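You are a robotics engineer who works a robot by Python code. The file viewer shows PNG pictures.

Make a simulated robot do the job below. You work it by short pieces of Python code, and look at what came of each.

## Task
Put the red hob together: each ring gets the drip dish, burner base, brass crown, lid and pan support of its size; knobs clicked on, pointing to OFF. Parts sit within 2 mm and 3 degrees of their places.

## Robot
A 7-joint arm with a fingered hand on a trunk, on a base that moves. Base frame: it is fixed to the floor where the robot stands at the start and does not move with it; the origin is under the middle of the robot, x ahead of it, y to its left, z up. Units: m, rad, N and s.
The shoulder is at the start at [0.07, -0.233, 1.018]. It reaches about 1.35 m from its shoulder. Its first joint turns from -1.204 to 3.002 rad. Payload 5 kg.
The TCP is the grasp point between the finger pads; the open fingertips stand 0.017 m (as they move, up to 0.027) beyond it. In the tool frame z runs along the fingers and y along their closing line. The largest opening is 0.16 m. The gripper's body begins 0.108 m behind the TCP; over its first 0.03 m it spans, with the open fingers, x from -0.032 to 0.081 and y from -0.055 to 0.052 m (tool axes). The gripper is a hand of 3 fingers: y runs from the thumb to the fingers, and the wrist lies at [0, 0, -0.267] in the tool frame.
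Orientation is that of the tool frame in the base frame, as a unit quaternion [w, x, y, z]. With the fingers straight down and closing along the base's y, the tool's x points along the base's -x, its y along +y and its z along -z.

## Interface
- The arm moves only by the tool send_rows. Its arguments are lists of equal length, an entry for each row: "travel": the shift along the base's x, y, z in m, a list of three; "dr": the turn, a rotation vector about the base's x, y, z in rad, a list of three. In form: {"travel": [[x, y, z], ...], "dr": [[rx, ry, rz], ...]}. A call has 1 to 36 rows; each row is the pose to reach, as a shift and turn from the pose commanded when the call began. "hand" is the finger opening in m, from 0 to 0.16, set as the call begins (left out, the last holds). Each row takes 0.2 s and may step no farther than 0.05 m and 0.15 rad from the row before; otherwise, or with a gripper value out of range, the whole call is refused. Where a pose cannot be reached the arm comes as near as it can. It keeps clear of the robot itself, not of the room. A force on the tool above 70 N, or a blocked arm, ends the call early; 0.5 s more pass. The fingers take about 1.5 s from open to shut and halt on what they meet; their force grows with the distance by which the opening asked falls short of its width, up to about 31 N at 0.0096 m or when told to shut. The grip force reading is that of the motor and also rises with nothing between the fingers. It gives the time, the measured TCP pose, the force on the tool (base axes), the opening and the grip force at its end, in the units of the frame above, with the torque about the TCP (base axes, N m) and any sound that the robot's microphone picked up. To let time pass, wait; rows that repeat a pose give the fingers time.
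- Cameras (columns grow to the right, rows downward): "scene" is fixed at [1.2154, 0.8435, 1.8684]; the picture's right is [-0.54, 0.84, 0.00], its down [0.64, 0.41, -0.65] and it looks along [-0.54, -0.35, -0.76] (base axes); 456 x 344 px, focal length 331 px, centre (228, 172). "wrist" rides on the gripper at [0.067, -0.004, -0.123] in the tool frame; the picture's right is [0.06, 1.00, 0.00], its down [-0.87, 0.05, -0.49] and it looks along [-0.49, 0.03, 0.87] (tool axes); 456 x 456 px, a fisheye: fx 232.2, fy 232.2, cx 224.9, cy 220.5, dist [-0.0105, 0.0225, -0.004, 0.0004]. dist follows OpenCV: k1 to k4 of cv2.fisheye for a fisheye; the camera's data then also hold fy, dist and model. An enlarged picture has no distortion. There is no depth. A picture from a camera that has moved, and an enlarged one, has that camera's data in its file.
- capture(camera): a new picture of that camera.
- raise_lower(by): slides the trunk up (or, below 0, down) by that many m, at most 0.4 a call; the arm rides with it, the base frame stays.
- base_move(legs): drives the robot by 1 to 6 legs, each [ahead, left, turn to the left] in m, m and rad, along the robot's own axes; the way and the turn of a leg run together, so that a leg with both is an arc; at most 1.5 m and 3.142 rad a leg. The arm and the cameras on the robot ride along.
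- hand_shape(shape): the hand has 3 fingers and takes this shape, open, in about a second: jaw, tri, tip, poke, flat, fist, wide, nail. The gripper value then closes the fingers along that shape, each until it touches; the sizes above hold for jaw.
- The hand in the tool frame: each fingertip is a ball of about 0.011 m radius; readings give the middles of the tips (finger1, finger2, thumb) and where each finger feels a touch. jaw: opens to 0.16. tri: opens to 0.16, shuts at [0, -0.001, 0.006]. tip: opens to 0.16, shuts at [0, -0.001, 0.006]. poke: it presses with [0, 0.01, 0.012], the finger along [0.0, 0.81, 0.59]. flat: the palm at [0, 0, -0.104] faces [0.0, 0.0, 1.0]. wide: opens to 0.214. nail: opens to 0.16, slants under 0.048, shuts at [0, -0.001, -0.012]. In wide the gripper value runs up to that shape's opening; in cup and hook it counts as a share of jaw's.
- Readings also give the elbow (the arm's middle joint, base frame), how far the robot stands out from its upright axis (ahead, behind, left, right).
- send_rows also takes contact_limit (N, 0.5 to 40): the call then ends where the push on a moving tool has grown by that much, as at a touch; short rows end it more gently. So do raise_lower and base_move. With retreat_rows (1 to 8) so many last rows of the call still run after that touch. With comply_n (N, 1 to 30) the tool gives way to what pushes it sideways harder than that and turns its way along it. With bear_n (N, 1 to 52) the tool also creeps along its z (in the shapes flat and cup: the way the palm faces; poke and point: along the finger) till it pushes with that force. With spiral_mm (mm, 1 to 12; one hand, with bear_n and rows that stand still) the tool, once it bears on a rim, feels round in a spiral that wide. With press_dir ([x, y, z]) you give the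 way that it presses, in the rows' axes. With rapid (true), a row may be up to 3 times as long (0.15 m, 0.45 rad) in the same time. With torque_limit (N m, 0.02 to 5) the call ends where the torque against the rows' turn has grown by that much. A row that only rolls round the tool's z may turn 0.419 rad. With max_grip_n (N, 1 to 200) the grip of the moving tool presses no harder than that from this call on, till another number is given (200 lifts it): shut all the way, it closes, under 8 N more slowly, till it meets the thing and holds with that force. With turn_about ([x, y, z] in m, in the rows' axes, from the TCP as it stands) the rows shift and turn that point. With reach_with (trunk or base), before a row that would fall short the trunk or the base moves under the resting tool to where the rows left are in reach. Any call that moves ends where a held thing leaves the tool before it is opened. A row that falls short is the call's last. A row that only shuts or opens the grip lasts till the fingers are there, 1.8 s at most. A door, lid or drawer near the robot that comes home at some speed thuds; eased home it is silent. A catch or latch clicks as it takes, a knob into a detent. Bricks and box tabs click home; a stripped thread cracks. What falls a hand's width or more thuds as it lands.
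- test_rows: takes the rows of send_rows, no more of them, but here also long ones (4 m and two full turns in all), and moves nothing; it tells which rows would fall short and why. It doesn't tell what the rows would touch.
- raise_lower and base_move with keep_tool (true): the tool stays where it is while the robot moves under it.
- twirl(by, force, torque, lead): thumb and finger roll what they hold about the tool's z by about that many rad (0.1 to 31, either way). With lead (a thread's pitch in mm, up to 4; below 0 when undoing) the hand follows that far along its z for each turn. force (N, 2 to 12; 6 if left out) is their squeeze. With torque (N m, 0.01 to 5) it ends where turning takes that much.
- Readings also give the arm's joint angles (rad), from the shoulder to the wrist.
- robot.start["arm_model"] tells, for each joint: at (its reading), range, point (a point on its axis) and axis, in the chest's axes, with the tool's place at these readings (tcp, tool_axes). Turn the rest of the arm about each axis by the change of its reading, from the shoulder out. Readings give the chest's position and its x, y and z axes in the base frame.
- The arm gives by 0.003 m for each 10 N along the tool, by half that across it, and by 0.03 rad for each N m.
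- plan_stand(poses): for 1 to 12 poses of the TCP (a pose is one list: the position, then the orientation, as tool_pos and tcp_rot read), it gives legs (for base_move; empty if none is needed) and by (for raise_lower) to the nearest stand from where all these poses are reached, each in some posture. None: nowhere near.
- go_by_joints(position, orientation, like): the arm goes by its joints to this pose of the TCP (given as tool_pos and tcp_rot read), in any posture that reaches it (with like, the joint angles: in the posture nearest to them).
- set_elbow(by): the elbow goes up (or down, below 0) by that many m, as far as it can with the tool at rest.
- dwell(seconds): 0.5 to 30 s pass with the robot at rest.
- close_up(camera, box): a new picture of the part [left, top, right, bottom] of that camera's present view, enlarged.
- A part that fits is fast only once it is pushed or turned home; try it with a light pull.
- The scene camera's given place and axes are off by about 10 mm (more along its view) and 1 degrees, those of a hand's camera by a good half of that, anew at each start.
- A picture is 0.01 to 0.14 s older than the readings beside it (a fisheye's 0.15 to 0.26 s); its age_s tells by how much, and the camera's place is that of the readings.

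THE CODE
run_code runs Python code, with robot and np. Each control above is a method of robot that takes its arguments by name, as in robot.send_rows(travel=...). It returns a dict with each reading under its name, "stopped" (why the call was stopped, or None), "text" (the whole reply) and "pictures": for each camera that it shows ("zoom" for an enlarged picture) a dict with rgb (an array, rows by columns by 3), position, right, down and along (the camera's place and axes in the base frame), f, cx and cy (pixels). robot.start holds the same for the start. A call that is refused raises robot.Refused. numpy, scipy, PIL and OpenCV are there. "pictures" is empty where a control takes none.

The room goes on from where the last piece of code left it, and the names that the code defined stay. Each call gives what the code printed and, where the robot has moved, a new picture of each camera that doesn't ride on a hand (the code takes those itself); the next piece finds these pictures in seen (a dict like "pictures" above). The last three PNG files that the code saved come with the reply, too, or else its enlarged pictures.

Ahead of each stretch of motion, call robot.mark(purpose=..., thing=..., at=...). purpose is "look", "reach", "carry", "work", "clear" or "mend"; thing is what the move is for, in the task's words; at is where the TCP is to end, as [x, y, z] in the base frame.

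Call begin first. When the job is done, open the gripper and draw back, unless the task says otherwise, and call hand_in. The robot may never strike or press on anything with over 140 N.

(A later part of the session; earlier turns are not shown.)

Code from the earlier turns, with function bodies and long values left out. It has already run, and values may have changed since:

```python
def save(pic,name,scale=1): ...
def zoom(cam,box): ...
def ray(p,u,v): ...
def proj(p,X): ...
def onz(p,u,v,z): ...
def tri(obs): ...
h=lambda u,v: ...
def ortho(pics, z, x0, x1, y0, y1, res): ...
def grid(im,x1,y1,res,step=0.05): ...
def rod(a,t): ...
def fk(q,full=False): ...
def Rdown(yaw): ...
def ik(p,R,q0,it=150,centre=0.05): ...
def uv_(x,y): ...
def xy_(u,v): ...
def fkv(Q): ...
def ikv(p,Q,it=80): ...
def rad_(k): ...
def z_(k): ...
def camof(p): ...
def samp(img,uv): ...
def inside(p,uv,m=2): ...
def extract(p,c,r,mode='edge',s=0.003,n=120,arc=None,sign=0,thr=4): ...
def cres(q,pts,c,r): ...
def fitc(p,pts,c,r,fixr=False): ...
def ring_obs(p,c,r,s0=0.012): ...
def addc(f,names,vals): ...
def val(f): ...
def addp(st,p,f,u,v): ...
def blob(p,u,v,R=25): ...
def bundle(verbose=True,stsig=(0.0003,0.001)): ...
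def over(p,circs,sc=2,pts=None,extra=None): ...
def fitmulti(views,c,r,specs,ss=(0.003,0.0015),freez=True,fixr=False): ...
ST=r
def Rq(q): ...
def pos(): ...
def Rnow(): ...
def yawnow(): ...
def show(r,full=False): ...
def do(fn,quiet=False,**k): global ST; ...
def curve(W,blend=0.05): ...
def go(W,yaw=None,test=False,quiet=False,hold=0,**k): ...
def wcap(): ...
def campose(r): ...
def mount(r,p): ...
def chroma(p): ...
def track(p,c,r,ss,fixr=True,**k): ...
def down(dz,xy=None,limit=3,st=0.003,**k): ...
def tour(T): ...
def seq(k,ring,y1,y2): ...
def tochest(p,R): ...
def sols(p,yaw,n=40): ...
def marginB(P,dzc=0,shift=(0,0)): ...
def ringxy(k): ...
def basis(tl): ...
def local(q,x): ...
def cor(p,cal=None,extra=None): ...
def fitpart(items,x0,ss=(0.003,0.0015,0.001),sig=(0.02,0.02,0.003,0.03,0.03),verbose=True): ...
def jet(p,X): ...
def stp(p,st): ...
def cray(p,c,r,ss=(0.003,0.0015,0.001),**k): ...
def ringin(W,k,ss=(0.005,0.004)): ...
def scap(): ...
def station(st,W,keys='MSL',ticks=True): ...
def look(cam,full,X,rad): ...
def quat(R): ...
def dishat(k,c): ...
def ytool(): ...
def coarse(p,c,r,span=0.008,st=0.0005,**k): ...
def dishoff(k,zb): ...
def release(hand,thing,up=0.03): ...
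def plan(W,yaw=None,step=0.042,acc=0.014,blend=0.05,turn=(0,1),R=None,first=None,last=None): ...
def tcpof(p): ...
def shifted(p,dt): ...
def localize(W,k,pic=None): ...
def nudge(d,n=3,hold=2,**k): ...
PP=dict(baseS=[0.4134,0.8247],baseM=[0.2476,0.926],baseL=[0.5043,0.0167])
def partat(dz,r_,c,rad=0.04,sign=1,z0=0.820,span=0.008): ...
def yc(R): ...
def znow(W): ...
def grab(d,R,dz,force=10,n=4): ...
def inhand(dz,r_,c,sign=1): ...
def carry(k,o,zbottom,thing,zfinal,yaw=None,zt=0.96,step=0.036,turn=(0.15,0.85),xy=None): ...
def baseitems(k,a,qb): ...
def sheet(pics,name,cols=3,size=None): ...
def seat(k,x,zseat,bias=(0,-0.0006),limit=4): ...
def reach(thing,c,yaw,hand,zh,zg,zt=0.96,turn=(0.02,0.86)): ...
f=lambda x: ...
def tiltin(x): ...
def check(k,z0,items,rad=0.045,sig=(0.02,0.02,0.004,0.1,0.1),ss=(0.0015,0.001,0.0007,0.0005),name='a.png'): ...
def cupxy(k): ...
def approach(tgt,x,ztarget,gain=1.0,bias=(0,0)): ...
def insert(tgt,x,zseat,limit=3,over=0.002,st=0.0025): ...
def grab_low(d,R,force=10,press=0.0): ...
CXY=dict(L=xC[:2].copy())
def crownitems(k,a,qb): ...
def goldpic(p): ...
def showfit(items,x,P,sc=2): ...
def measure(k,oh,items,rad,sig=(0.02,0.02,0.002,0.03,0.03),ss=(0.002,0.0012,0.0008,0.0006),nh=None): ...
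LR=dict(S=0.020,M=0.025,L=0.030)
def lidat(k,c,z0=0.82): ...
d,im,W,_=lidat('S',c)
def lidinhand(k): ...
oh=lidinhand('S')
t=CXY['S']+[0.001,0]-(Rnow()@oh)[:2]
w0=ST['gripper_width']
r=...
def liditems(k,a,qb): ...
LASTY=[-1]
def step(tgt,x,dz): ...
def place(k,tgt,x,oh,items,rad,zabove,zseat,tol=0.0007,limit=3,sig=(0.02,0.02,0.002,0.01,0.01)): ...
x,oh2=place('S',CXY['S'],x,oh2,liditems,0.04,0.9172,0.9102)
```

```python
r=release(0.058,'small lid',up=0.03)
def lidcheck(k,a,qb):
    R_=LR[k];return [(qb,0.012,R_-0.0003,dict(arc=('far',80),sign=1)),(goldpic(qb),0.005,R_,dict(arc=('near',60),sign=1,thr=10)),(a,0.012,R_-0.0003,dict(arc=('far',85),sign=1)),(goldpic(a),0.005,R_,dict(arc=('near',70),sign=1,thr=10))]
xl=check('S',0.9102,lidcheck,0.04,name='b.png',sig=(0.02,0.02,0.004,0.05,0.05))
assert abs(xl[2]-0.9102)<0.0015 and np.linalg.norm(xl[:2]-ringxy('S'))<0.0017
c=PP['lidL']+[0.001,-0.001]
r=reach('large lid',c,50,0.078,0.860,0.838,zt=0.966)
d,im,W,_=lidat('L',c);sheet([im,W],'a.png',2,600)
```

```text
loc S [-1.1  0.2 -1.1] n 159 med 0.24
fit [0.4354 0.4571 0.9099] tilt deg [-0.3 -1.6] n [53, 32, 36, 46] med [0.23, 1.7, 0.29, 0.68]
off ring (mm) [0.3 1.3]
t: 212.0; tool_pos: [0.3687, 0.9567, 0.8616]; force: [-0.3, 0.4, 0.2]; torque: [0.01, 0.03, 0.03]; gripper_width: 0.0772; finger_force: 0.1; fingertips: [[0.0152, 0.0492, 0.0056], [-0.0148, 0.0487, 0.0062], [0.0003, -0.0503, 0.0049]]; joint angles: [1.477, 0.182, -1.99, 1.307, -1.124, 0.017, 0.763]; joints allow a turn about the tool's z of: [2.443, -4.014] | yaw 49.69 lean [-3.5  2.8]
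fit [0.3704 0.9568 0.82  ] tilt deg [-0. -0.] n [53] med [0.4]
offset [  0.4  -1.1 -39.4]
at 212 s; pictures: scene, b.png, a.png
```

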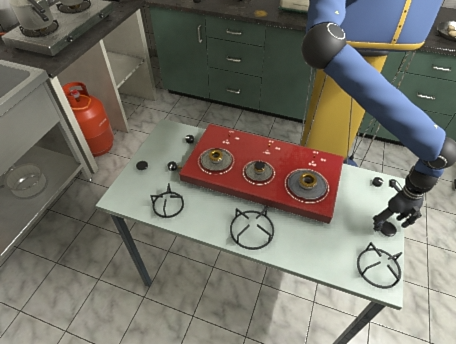

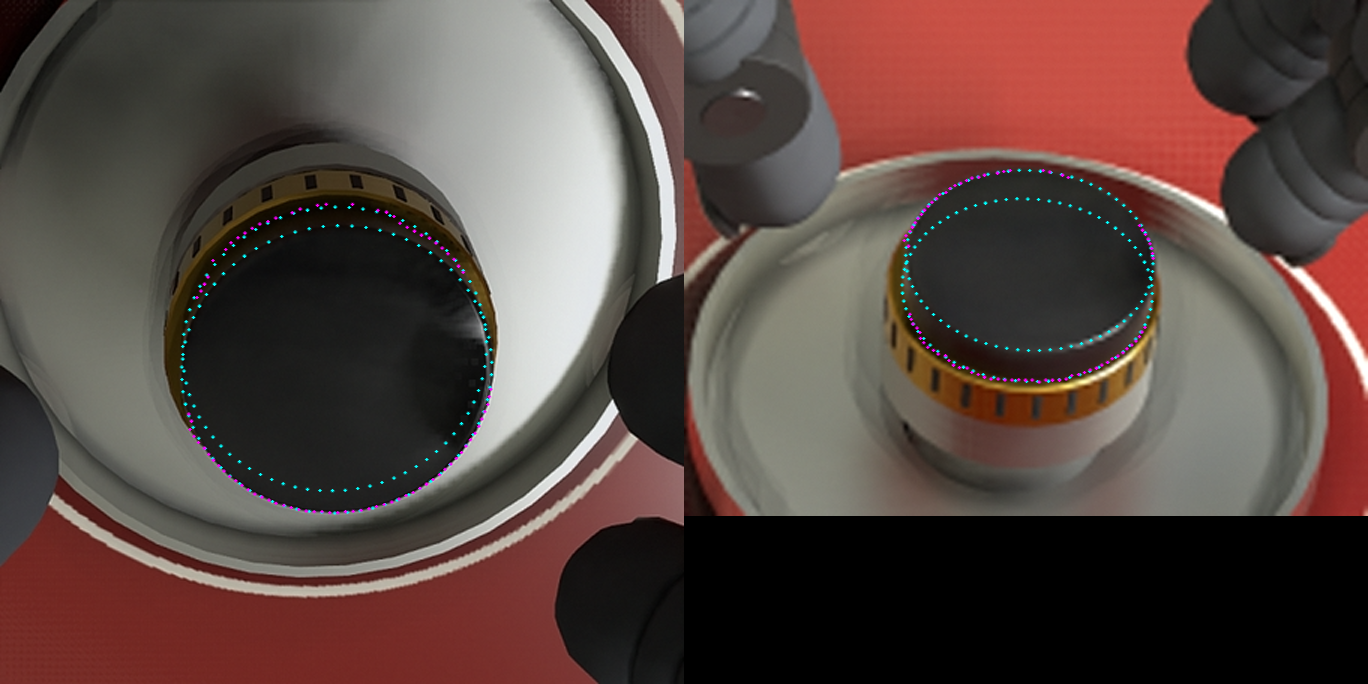

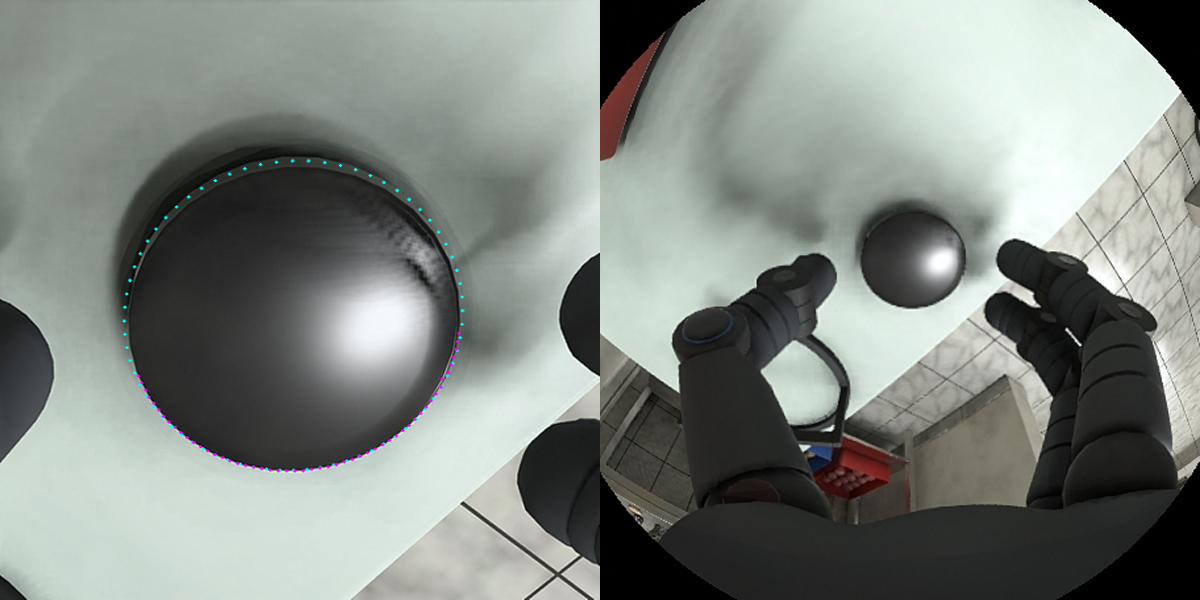

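```python
r=grab_low(d,0.030,force=10,press=0.0013)
assert 0.049<r['gripper_width']<0.06
oh=lidinhand('L')
r=carry('L',oh,0.9225,'large lid',0.9102,yaw=40,zt=0.966,step=0.03,xy=CXY['L']+[0.001,0])
assert not r['stopped']
x,oh2=measure('L',oh,liditems,0.048,sig=(0.02,0.02,0.002,0.02,0.02))
```

```text
touch [0.3715 0.9546 0.8395] [-0.4, 0.2, 0.6] [[0.0153, 0.05, 0.0195], None, None] True
t: 214.7; tool_pos: [0.3718, 0.9545, 0.8397]; force: [0.6, -1.1, 4.0]; torque: [-0.07, -0.04, 0.0]; gripper_width: 0.0529; finger_force: 10.0; fingertips: [[0.0153, 0.0361, 0.0065], [-0.0153, 0.0386, 0.0054], [0.0001, -0.0378, 0.0051]]; touch: [[0.014, 0.0311, 0.0107], [-0.0116, 0.0297, 0.0062], [0.0004, -0.0342, 0.012]]; joint angles: [1.45, 0.176, -1.995, 1.281, -1.108, 0.003, 0.744]; joints allow a turn about the tool's z of: [2.443, -4.014] | yaw 49.69 lean [-0.8  1.8]
fit [0.3717 0.9554 0.82  ] tilt deg [-0. -0.] n [32] med [0.23]
in hand [-0.2 -0.1 18.5]
t: 218.9; tool_pos: [0.389, 0.641, 0.9394]; force: [-0.8, -0.7, -1.7]; mean force: [-0.04, -0.02, -1.97]; torque: [-0.02, -0.02, 0.03]; gripper_width: 0.0525; finger_force: 9.8; fingertips: [[0.0156, 0.0356, 0.0065], [-0.015, 0.0373, 0.006], [0.0001, -0.0375, 0.004]]; touch: [[0.0119, 0.0276, 0.0055], [-0.0112, 0.0296, 0.0048], [-0.0004, -0.028, 0.0049]]; joint angles: [1.613, 0.759, -2.004, 1.88, -1.178, -0.094, 0.876]; joints allow a turn about the tool's z of: [2.094, -4.014] | yaw 39.77 lean [-3.1 -3.2]
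loc L [-1.6 -0.6 -0.1] n 163 med 0.11
fit [0.3892 0.6424 0.9213] tilt deg [1.6 2.1] n [12, 33, 31, 29] med [0.14, 0.26, 0.55, 1.41]
predicted [0.3886 0.6413 0.9214] to ring (mm) [ 0.5 -2.1]
at 219 s; pictures: scene, a.png
```

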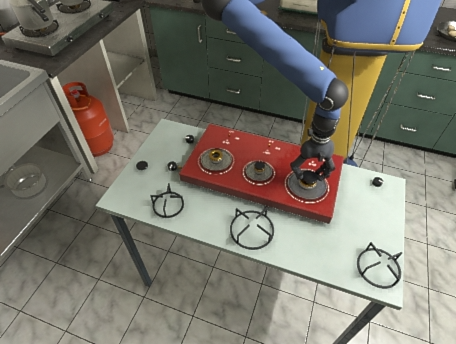

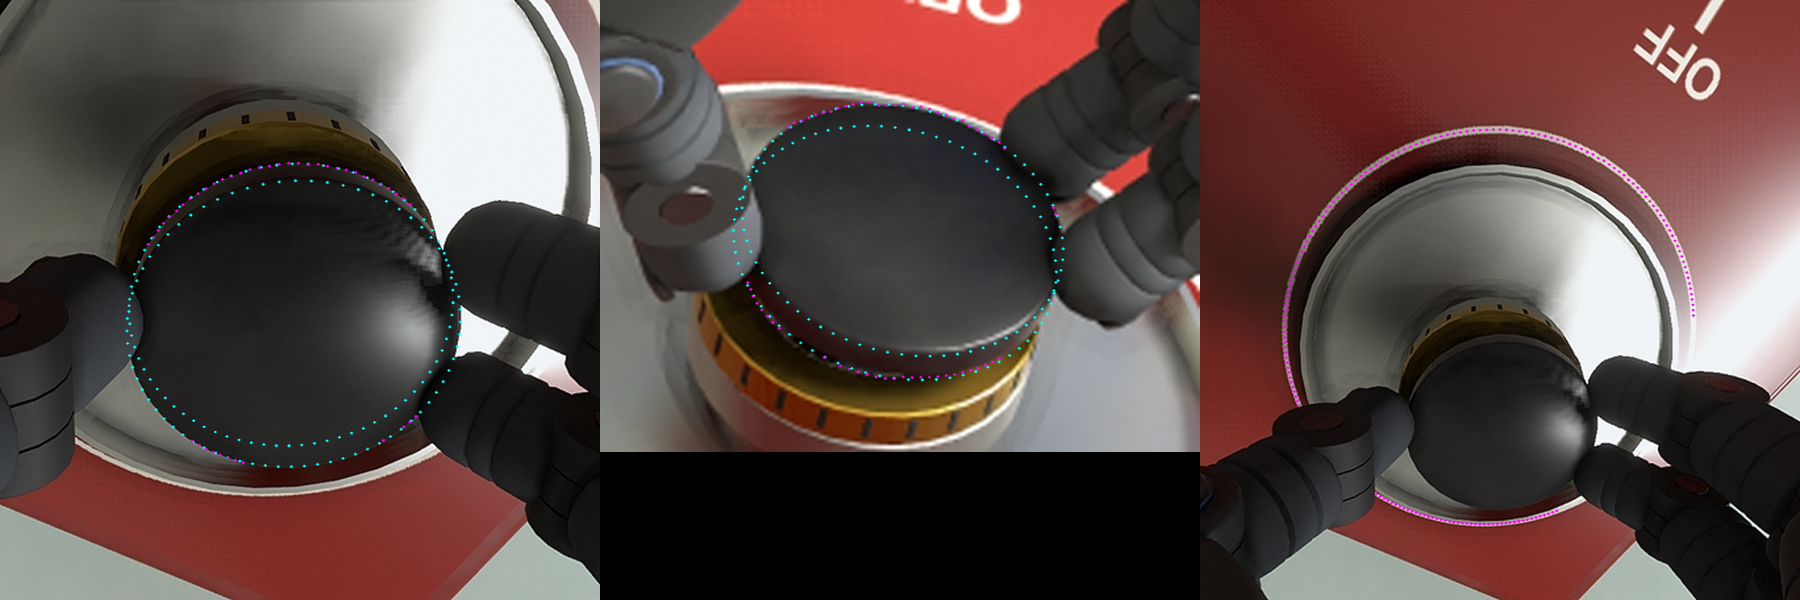

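```python
def liditems(k,a,qb):
    R_=LR[k];return [(qb,0.012,R_-0.0003,dict(arc=('far',48),thr=2.5)),(qb,0.005,R_,dict(arc=('near',55),thr=2.5)),(a,0.012,R_-0.0003,dict(arc=('far',62),thr=2.5)),(a,0.005,R_,dict(arc=('near',55),thr=2))]
x,oh2=measure('L',oh2,liditems,0.048,sig=(0.02,0.02,0.002,0.02,0.02),ss=(0.001,0.0007,0.0005),nh=tiltin(x))
LASTY[0]=-1
nh=tiltin(x);step(CXY['L'],x,0.9178-x[2]);x,oh2=measure('L',oh2,liditems,0.048,sig=(0.02,0.02,0.002,0.01,0.01),ss=(0.001,0.0007,0.0005),nh=nh);print(((CXY['L']-x[:2])*1e3).round(1))
```

```text
loc L [-1.6 -0.6 -0.1] n 163 med 0.11
fit [0.3892 0.6425 0.9216] tilt deg [1.1 1.9] n [31, 36, 32, 36] med [0.37, 0.27, 0.58, 1.15]
predicted [0.3892 0.6424 0.9213] to ring (mm) [ 0.5 -2.2]
step [ 0.6 -2.3] -0.0038
loc L [-1.2  0.4  1.2] n 165 med 0.13
fit [0.391  0.6403 0.9157] tilt deg [-1.3  1.3] n [31, 36, 36, 36] med [0.26, 0.33, 0.5, 0.41]
predicted [0.3906 0.64   0.9163] to ring (mm) [-1.3 -0.1]
[-1.2 -0.2]
at 220 s; pictures: scene, a.png
```

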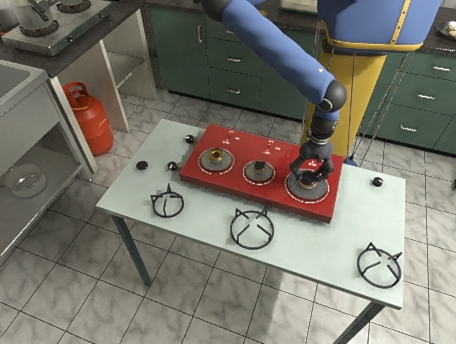

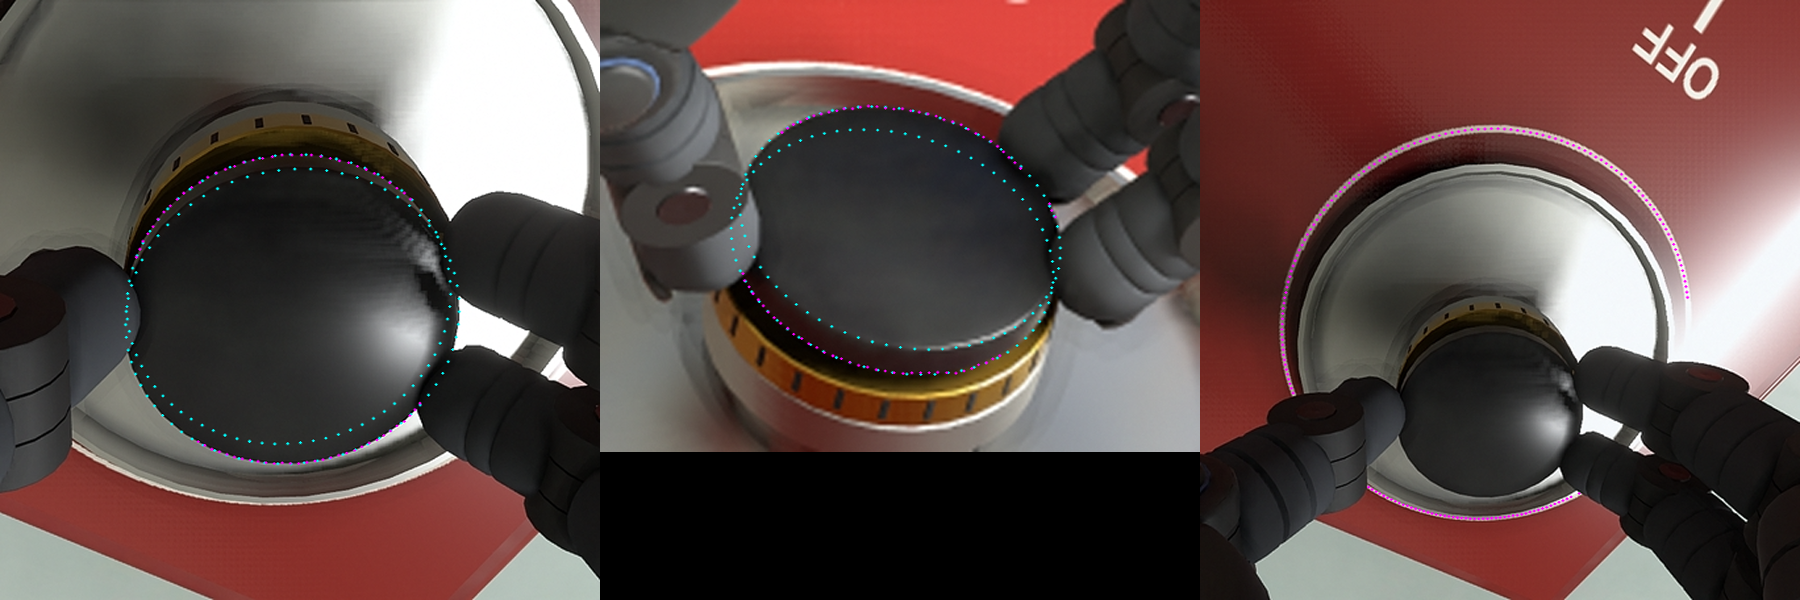

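```python
nh=tiltin(x);dd=[-0.0014,0]
r=do('send_rows',travel=[[dd[0],dd[1],0],[dd[0],dd[1],-0.0003],[dd[0],dd[1],-0.0015],[dd[0],dd[1],-0.0015],[dd[0],dd[1],-0.0015]],dr=[[0,0,0]]*5)
x,oh2=measure('L',oh2,liditems,0.048,sig=(0.02,0.02,0.002,0.02,0.02),ss=(0.0015,0.001,0.0007,0.0005),nh=nh);e=CXY['L']-x[:2];print((e*1e3).round(1))
if np.linalg.norm(e)<0.0009:
    insert(x[:2]+[0.5*e[0],0],x,0.9102)
    x,oh2=measure('L',oh2,liditems,0.048,sig=(0.02,0.02,0.003,0.03,0.03),ss=(0.0015,0.001,0.0007,0.0005),nh=nh)
```

```text
t: 221.0; tool_pos: [0.3887, 0.6385, 0.9327]; force: [0.4, -0.3, -1.6]; mean force: [-0.07, 0.32, -1.78]; torque: [0.04, -0.02, 0.01]; gripper_width: 0.0517; finger_force: 10.2; fingertips: [[0.0146, 0.0363, 0.0067], [-0.015, 0.0373, 0.006], [0.0001, -0.0375, 0.004]]; touch: [[0.0112, 0.0279, 0.006], [-0.0107, 0.03, 0.0053], [-0.0006, -0.0273, 0.0051]]; joint angles: [1.602, 0.763, -2.005, 1.876, -1.173, -0.101, 0.871]; joints allow a turn about the tool's z of: [2.094, -4.014] | yaw 39.77 lean [-3.1 -3.2]
loc L [-0.9 -0.3  1.5] n 164 med 0.12
fit [0.3892 0.64   0.9146] tilt deg [-1.3  1.1] n [30, 36, 36, 36] med [0.22, 0.2, 0.28, 0.41]
predicted [0.3891 0.64   0.9148] to ring (mm) [0.5 0.2]
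[0.6 0.1]
t: 222.3; tool_pos: [0.3899, 0.6388, 0.9281]; force: [-0.2, 0.6, -0.1]; torque: [0.03, 0.03, 0.01]; gripper_width: 0.0517; finger_force: 10.2; fingertips: [[0.0146, 0.0363, 0.0067], [-0.015, 0.0373, 0.006], [0.0001, -0.0375, 0.004]]; touch: [[0.0116, 0.0279, 0.0071], [-0.0116, 0.0293, 0.0063], [-0.0002, -0.0276, 0.0043]]; joint angles: [1.595, 0.763, -2.005, 1.869, -1.168, -0.105, 0.864]; joints allow a turn about the tool's z of: [2.094, -4.014]; stopped in row 3: the force on the tool changed by as much as was asked; the commanded pose now lies on the row's line, as far along as the tool got | yaw 39.77 lean [-5.6 -2. ]
sank 0.0046 of 0.0044
loc L [-1.4 -0.2 -0.3] n 165 med 0.12
fit [0.39   0.64   0.9098] tilt deg [1.3 0.1] n [32, 34, 37, 36] med [0.13, 0.97, 0.51, 0.92]
predicted [0.3899 0.64   0.9097] to ring (mm) [-0.3  0.3]
at 222 s; pictures: scene, a.png
```

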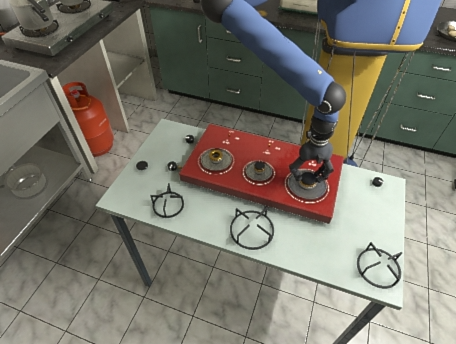

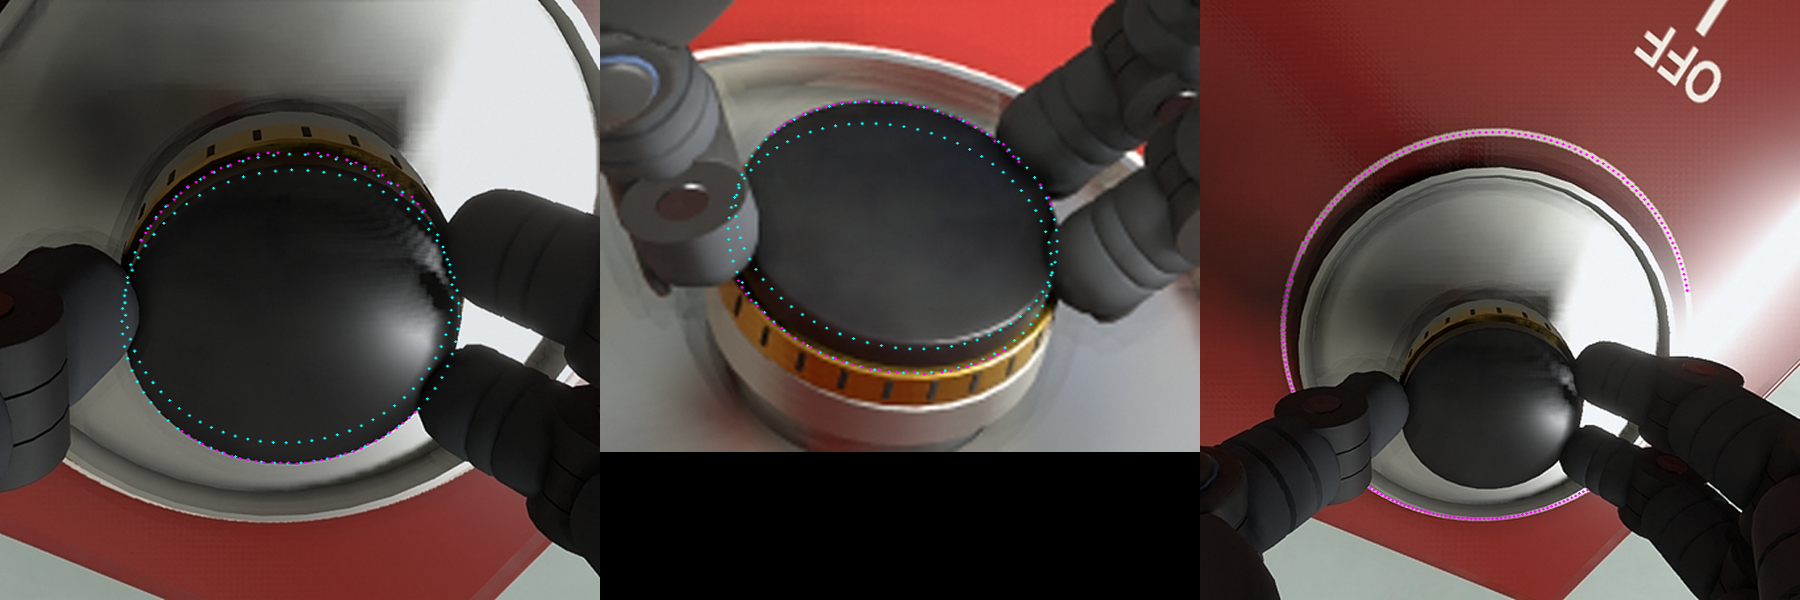

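```python
r=release(0.078,'large lid',up=0.03)
xl=check('L',0.9102,lidcheck,0.048,name='b.png',sig=(0.02,0.02,0.004,0.05,0.05))
assert abs(xl[2]-0.9102)<0.0015 and np.linalg.norm(xl[:2]-ringxy('L'))<0.0017
c=PP['lidM']+[0.0005,0.0015]
r=reach('medium lid',c,40,0.068,0.860,0.838,zt=0.968)
d,im,W,_=lidat('M',c);sheet([im,W],'a.png',2,600)
```

```text
loc L [0.2 0.8 0.2] n 166 med 0.19
fit [0.3898 0.64   0.91  ] tilt deg [-0.  -0.3] n [53, 40, 56, 45] med [0.22, 1.0, 0.23, 0.74]
off ring (mm) [ 0.1 -0.3]
t: 230.1; tool_pos: [0.6372, 0.0119, 0.8595]; force: [0.4, -0.5, -1.0]; torque: [0.01, -0.01, 0.01]; gripper_width: 0.0676; finger_force: 0.1; fingertips: [[0.0153, 0.0433, 0.0063], [-0.0148, 0.0452, 0.006], [-0.0001, -0.0459, 0.0044]]; joint angles: [1.489, 1.239, -2.112, 1.021, -1.004, 0.276, -0.354]; joints allow a turn about the tool's z of: [3.491, -2.793] | yaw 40.49 lean [6.3 0.2]
fit [0.6353 0.0077 0.82  ] tilt deg [0. 0.] n [53] med [0.13]
offset [ -2.6  -3.8 -39.6]
at 230 s; pictures: scene, b.png, a.png
```

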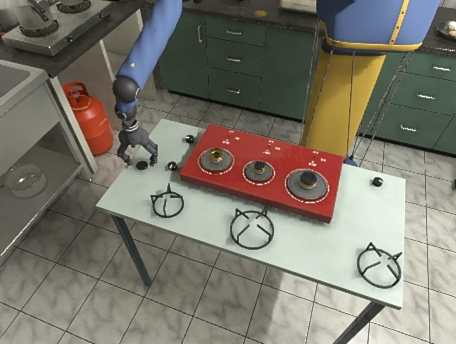

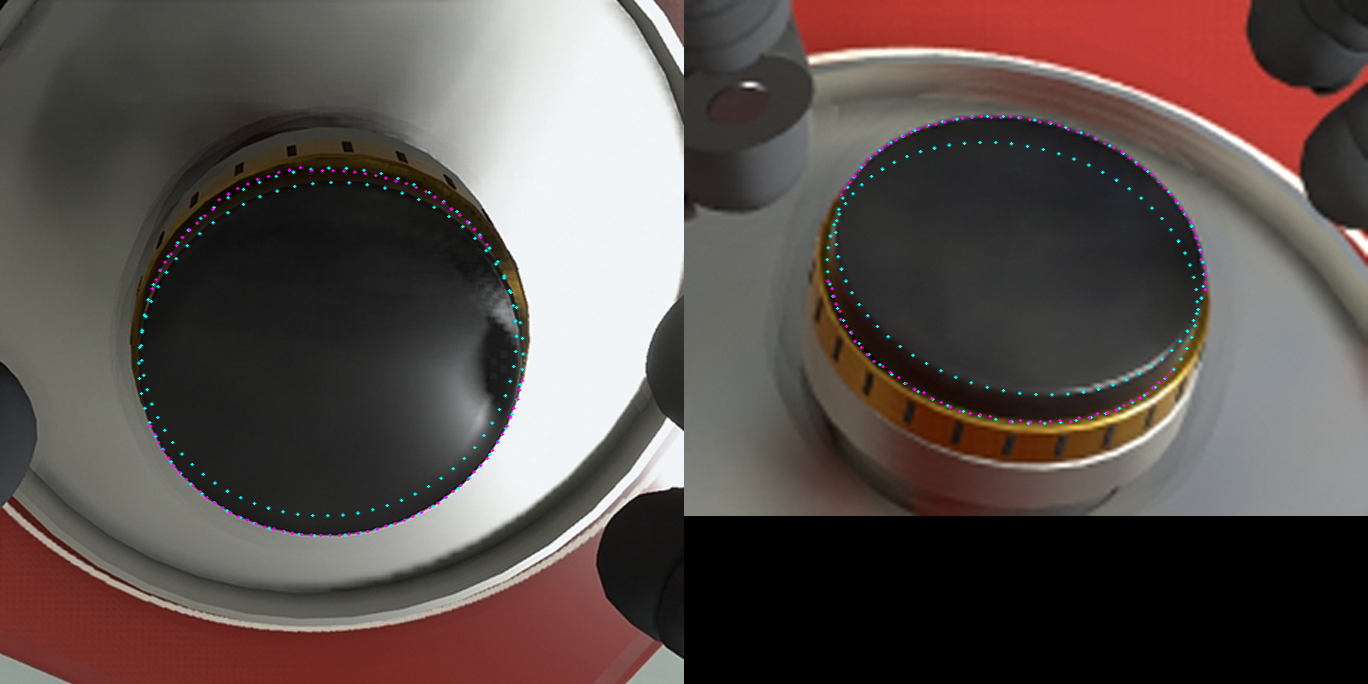

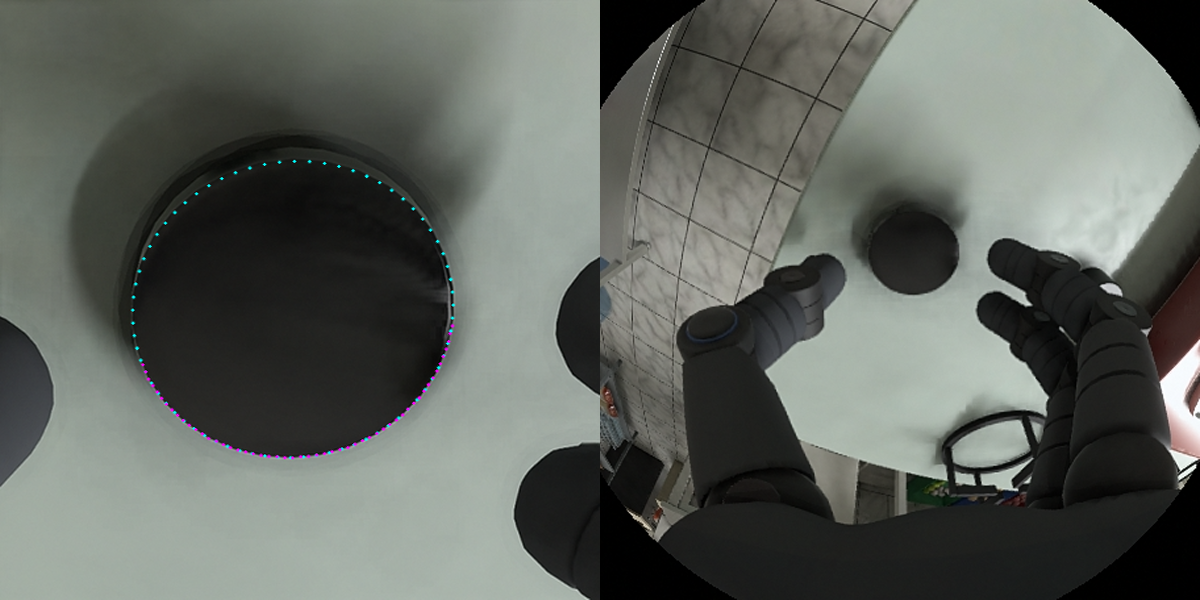

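```python
print(d, pos(), yawnow())
r=grab_low(d,0.025,force=10,press=0.0013)
print(ST['opening'] if 'opening' in ST else ST.keys())
```

```text
[-0.00259095 -0.00378756] [0.6372 0.0119 0.8595] 0.7067613711460929
touch [0.6357 0.0047 0.839 ] [0.0, -0.5, 1.4] [[0.0179, 0.0451, 0.019], None, None] True
t: 232.8; tool_pos: [0.634, 0.0071, 0.8391]; force: [-0.2, 0.4, 4.3]; torque: [0.08, 0.04, -0.01]; gripper_width: 0.0411; finger_force: 10.7; fingertips: [[0.015, 0.0322, 0.0075], [-0.0148, 0.0325, 0.0068], [0.0003, -0.033, 0.0051]]; touch: [[0.0138, 0.0273, 0.0117], [-0.0123, 0.0287, 0.0138], [0.0008, -0.0245, 0.0078]]; joint angles: [1.438, 1.223, -2.105, 0.99, -0.967, 0.298, -0.353]; joints allow a turn about the tool's z of: [3.665, -2.793] | yaw 40.50 lean [1.2 2.6]
dict_keys(['stopped', 'text', 't', 'tool_pos', 'tcp_rot', 'force', 'torque', 'gripper_width', 'finger_force', 'shape', 'fingertips', 'touch', 'joint angles', 'elbow', "joints allow a turn about the tool's z of", 'trunk travel left (down, up)', 'robot x, y, heading', 'stands out', 'chest position', 'chest axes', 'pictures'])
at 233 s; pictures: scene
```

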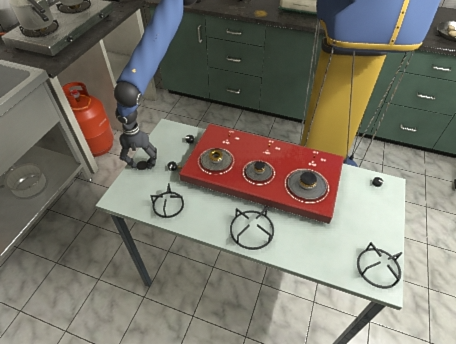

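```python
oh=lidinhand('M')
print(oh)
carry('M',oh,0.9225,'medium lid',0.9102,yaw=40,zt=0.966,step=0.03,xy=CXY['M']+[0.001,0])
x,oh2=measure('M',oh,liditems,0.044,sig=(.02,.02,.002,.02,.02))
print(x,oh2)
```

```text
fit [0.636  0.0087 0.82  ] tilt deg [-0. -0.] n [33] med [0.14]
in hand [-1.5  1.1 19.4]
[-0.0015054   0.00105897  0.01939096]
t: 237.2; tool_pos: [0.4803, 0.2765, 0.9397]; force: [0.7, -1.1, -0.1]; mean force: [-0.04, 0.26, -1.36]; torque: [-0.02, 0.0, 0.0]; gripper_width: 0.0416; finger_force: 9.5; fingertips: [[0.0147, 0.0313, 0.005], [-0.0143, 0.0317, 0.0059], [0.0, -0.0318, 0.0052]]; touch: [[0.0095, 0.0253, 0.006], [-0.0108, 0.0248, 0.0061], [-0.0006, -0.0214, 0.0059]]; joint angles: [1.648, 1.321, -2.03, 1.791, -1.192, -0.073, 0.234]; joints allow a turn about the tool's z of: [2.793, -3.142] | yaw 39.88 lean [ 1.4 -3.8]
loc M [-0.9 -0.7 -0.1] n 169 med 0.09
fit [0.4795 0.2785 0.9206] tilt deg [-0.4 -0.3] n [30, 36, 41, 33] med [0.26, 0.22, 0.43, 0.78]
predicted [0.4798 0.2782 0.9205] to ring (mm) [-1.4  2.3]
[ 0.4794619   0.27849936  0.92064942 -0.00711775 -0.00540395] [-0.00146291  0.00147397  0.01925228]
at 237 s; pictures: scene, a.png
```

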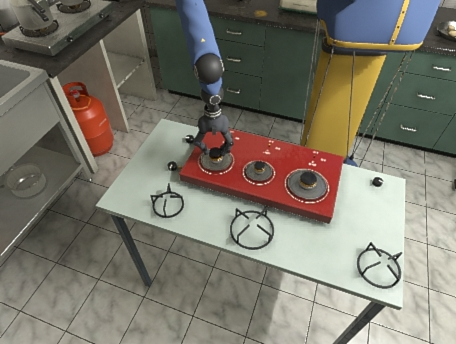

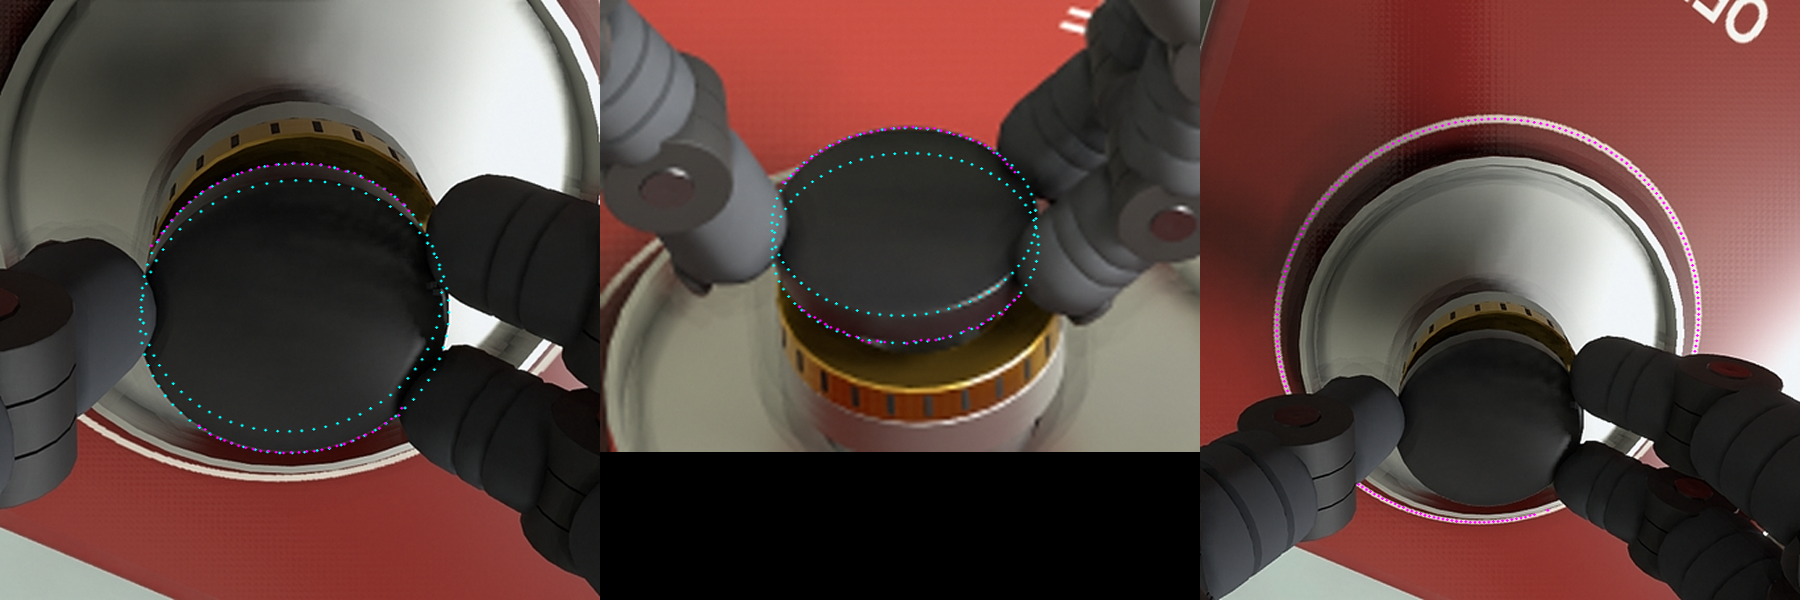

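```python
import inspect
res=place('M',CXY['M'],x,oh2,liditems,0.044,0.9175,0.9102)
print(res)
```

```text
step [-1.   1.2] -0.0031
loc M [-0.8  0.3 -1. ] n 172 med 0.11
fit [0.4792 0.2812 0.9189] tilt deg [-0.6 -0.4] n [30, 36, 38, 36] med [0.42, 0.33, 0.42, 0.23]
predicted [0.4793 0.2812 0.9186] to ring (mm) [-1.1 -0.4]
to target [-0.8 -0.7]
step [-0.8 -0.2] -0.002
loc M [-0.9  0.2  1.1] n 166 med 0.11
fit [0.4785 0.2804 0.9164] tilt deg [-0.4 -0.4] n [30, 36, 41, 36] med [0.26, 0.29, 1.08, 1.15]
predicted [0.4784 0.2802 0.9167] to ring (mm) [-0.4  0.4]
to target [-0.1  0.1]
t: 240.9; tool_pos: [0.477, 0.2783, 0.9284]; force: [0.3, 0.1, 0.3]; torque: [0.02, 0.04, 0.02]; gripper_width: 0.0416; finger_force: 10.3; fingertips: [[0.0146, 0.0312, 0.0055], [-0.0143, 0.0317, 0.0059], [0.0, -0.0318, 0.0052]]; touch: [[0.0096, 0.0251, 0.0057], [-0.0115, 0.0244, 0.0064], [-0.0007, -0.0216, 0.0063]]; joint angles: [1.627, 1.316, -2.03, 1.785, -1.171, -0.08, 0.234]; joints allow a turn about the tool's z of: [2.793, -3.316]; stopped in row 4: the force on the tool changed by as much as was asked; the commanded pose now lies on the row's line, as far along as the tool got | yaw 39.99 lean [ 0.7 -1.9]
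sank 0.0062 of 0.0062
loc M [-1.6  1.   0.2] n 160 med 0.12
fit [0.478  0.2805 0.9096] tilt deg [2.2 0.4] n [32, 35, 40, 36] med [0.27, 1.85, 0.3, 0.93]
predicted [0.4778 0.2806 0.9096] to ring (mm) [0.1 0.3]
(array([0.47803412, 0.28048103, 0.90960852, 0.03823221, 0.00707404]), array([-0.00156417,  0.00134474,  0.01923629]))
at 241 s; pictures: scene, a.png
```

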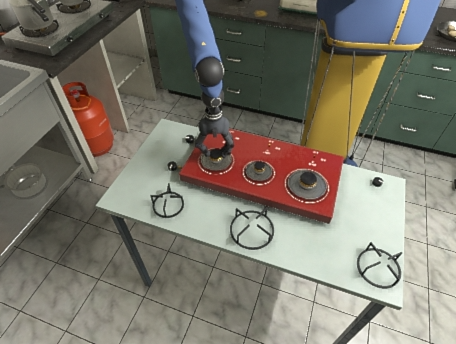

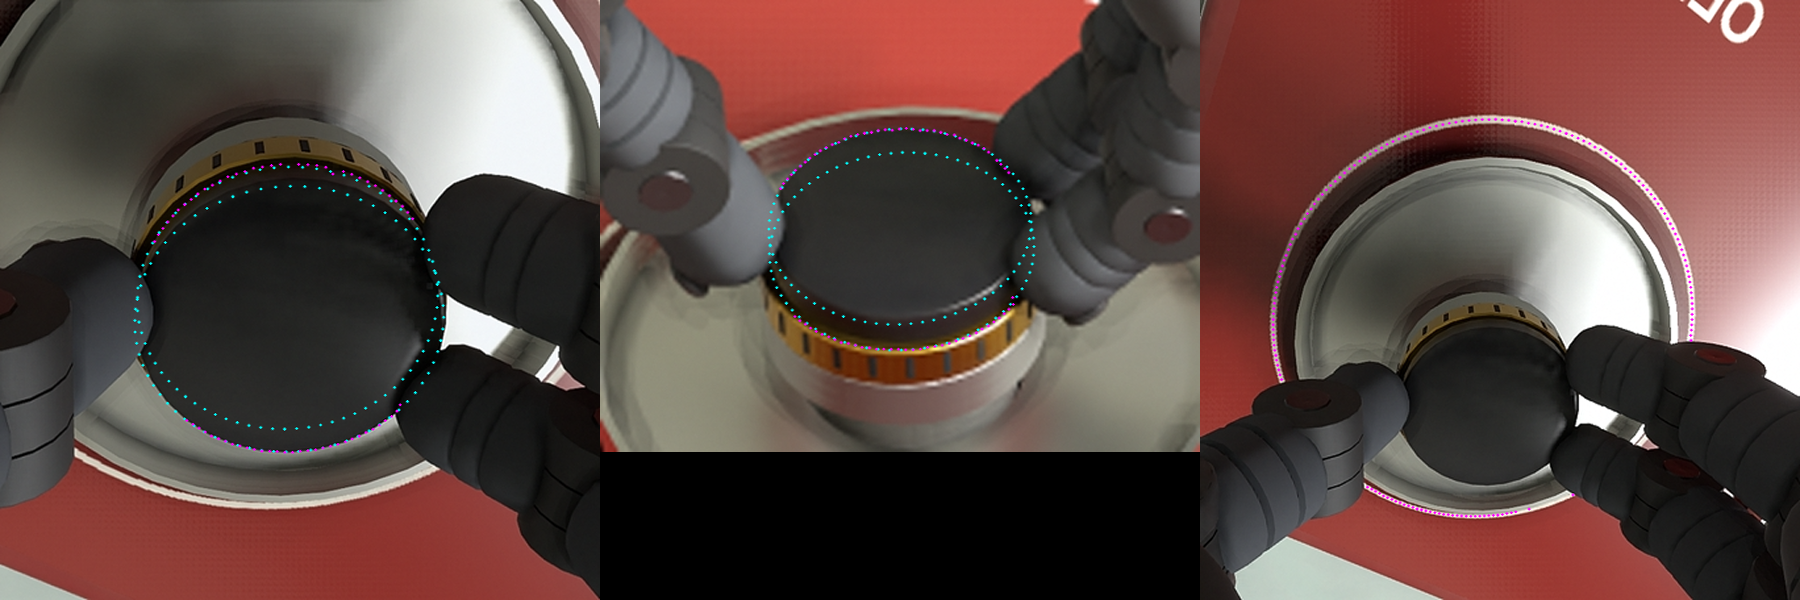

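```python
release(0.068,'medium lid')
print(check('M',0.9102,lidcheck,0.044,name='b.png',sig=(.02,.02,.004,.05,.05)))
```

```text
loc M [-1.4  0.3  0.5] n 172 med 0.24
fit [0.478  0.2805 0.9099] tilt deg [ 0.4 -0.2] n [53, 38, 55, 46] med [0.19, 0.3, 0.31, 1.03]
off ring (mm) [-0.1 -0.3]
[ 0.47797584  0.2804985   0.90986562  0.00764777 -0.00329407]
at 243 s; pictures: scene, b.png
```

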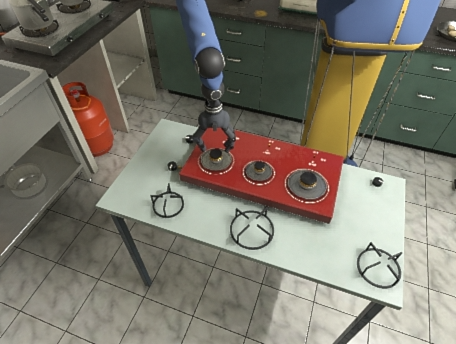

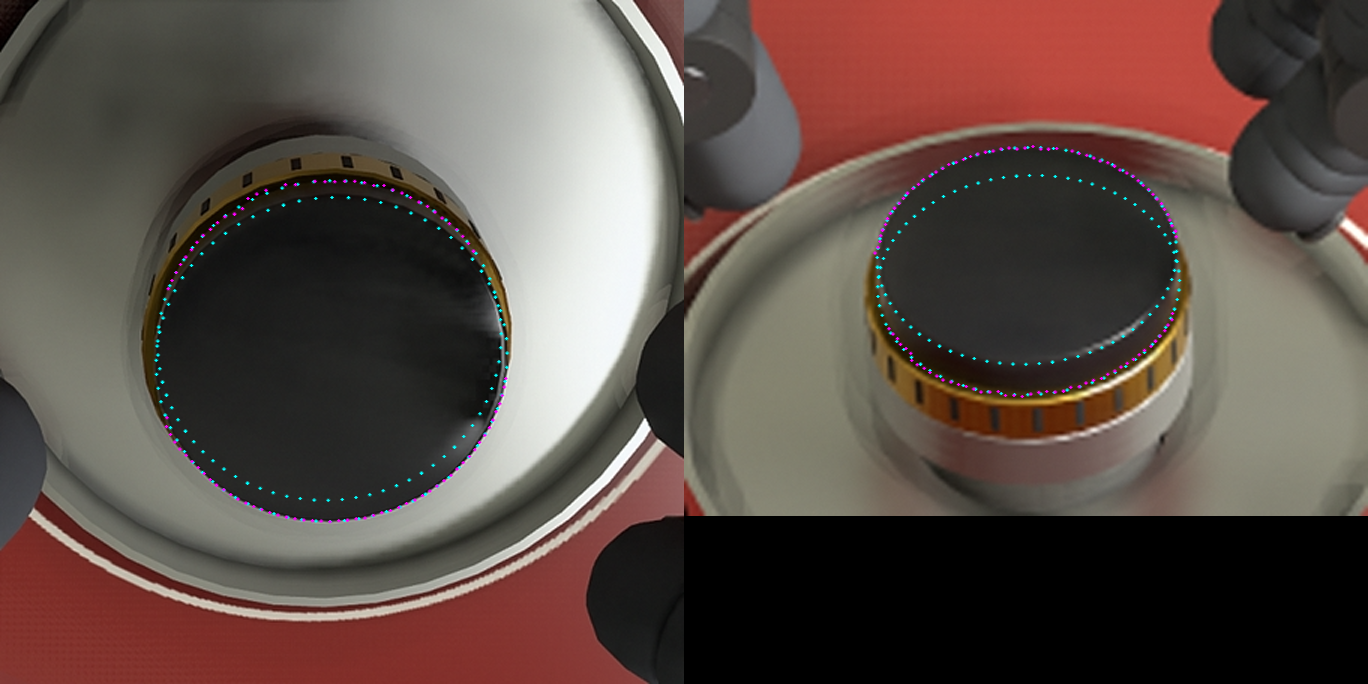

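```python
S=scap()
zs=[look('scene',S,np.array([0.726,0.229,0.845]),0.085),look('scene',S,np.array([0.639,0.553,0.845]),0.105),look('scene',S,np.array([0.528,0.978,0.845]),0.1)]
from PIL import Image
for i,z in enumerate(zs):
    print(z['rgb'].shape,z['f'])
    Image.fromarray(z['rgb']).resize((z['rgb'].shape[1]*2,z['rgb'].shape[0]*2),Image.BICUBIC).save(f's{i}.png')
```

```text
(344, 456, 3) 2761.8
(344, 456, 3) 2024.7
(344, 456, 3) 1844.2
at 243 s; pictures: s0.png, s1.png, s2.png
```

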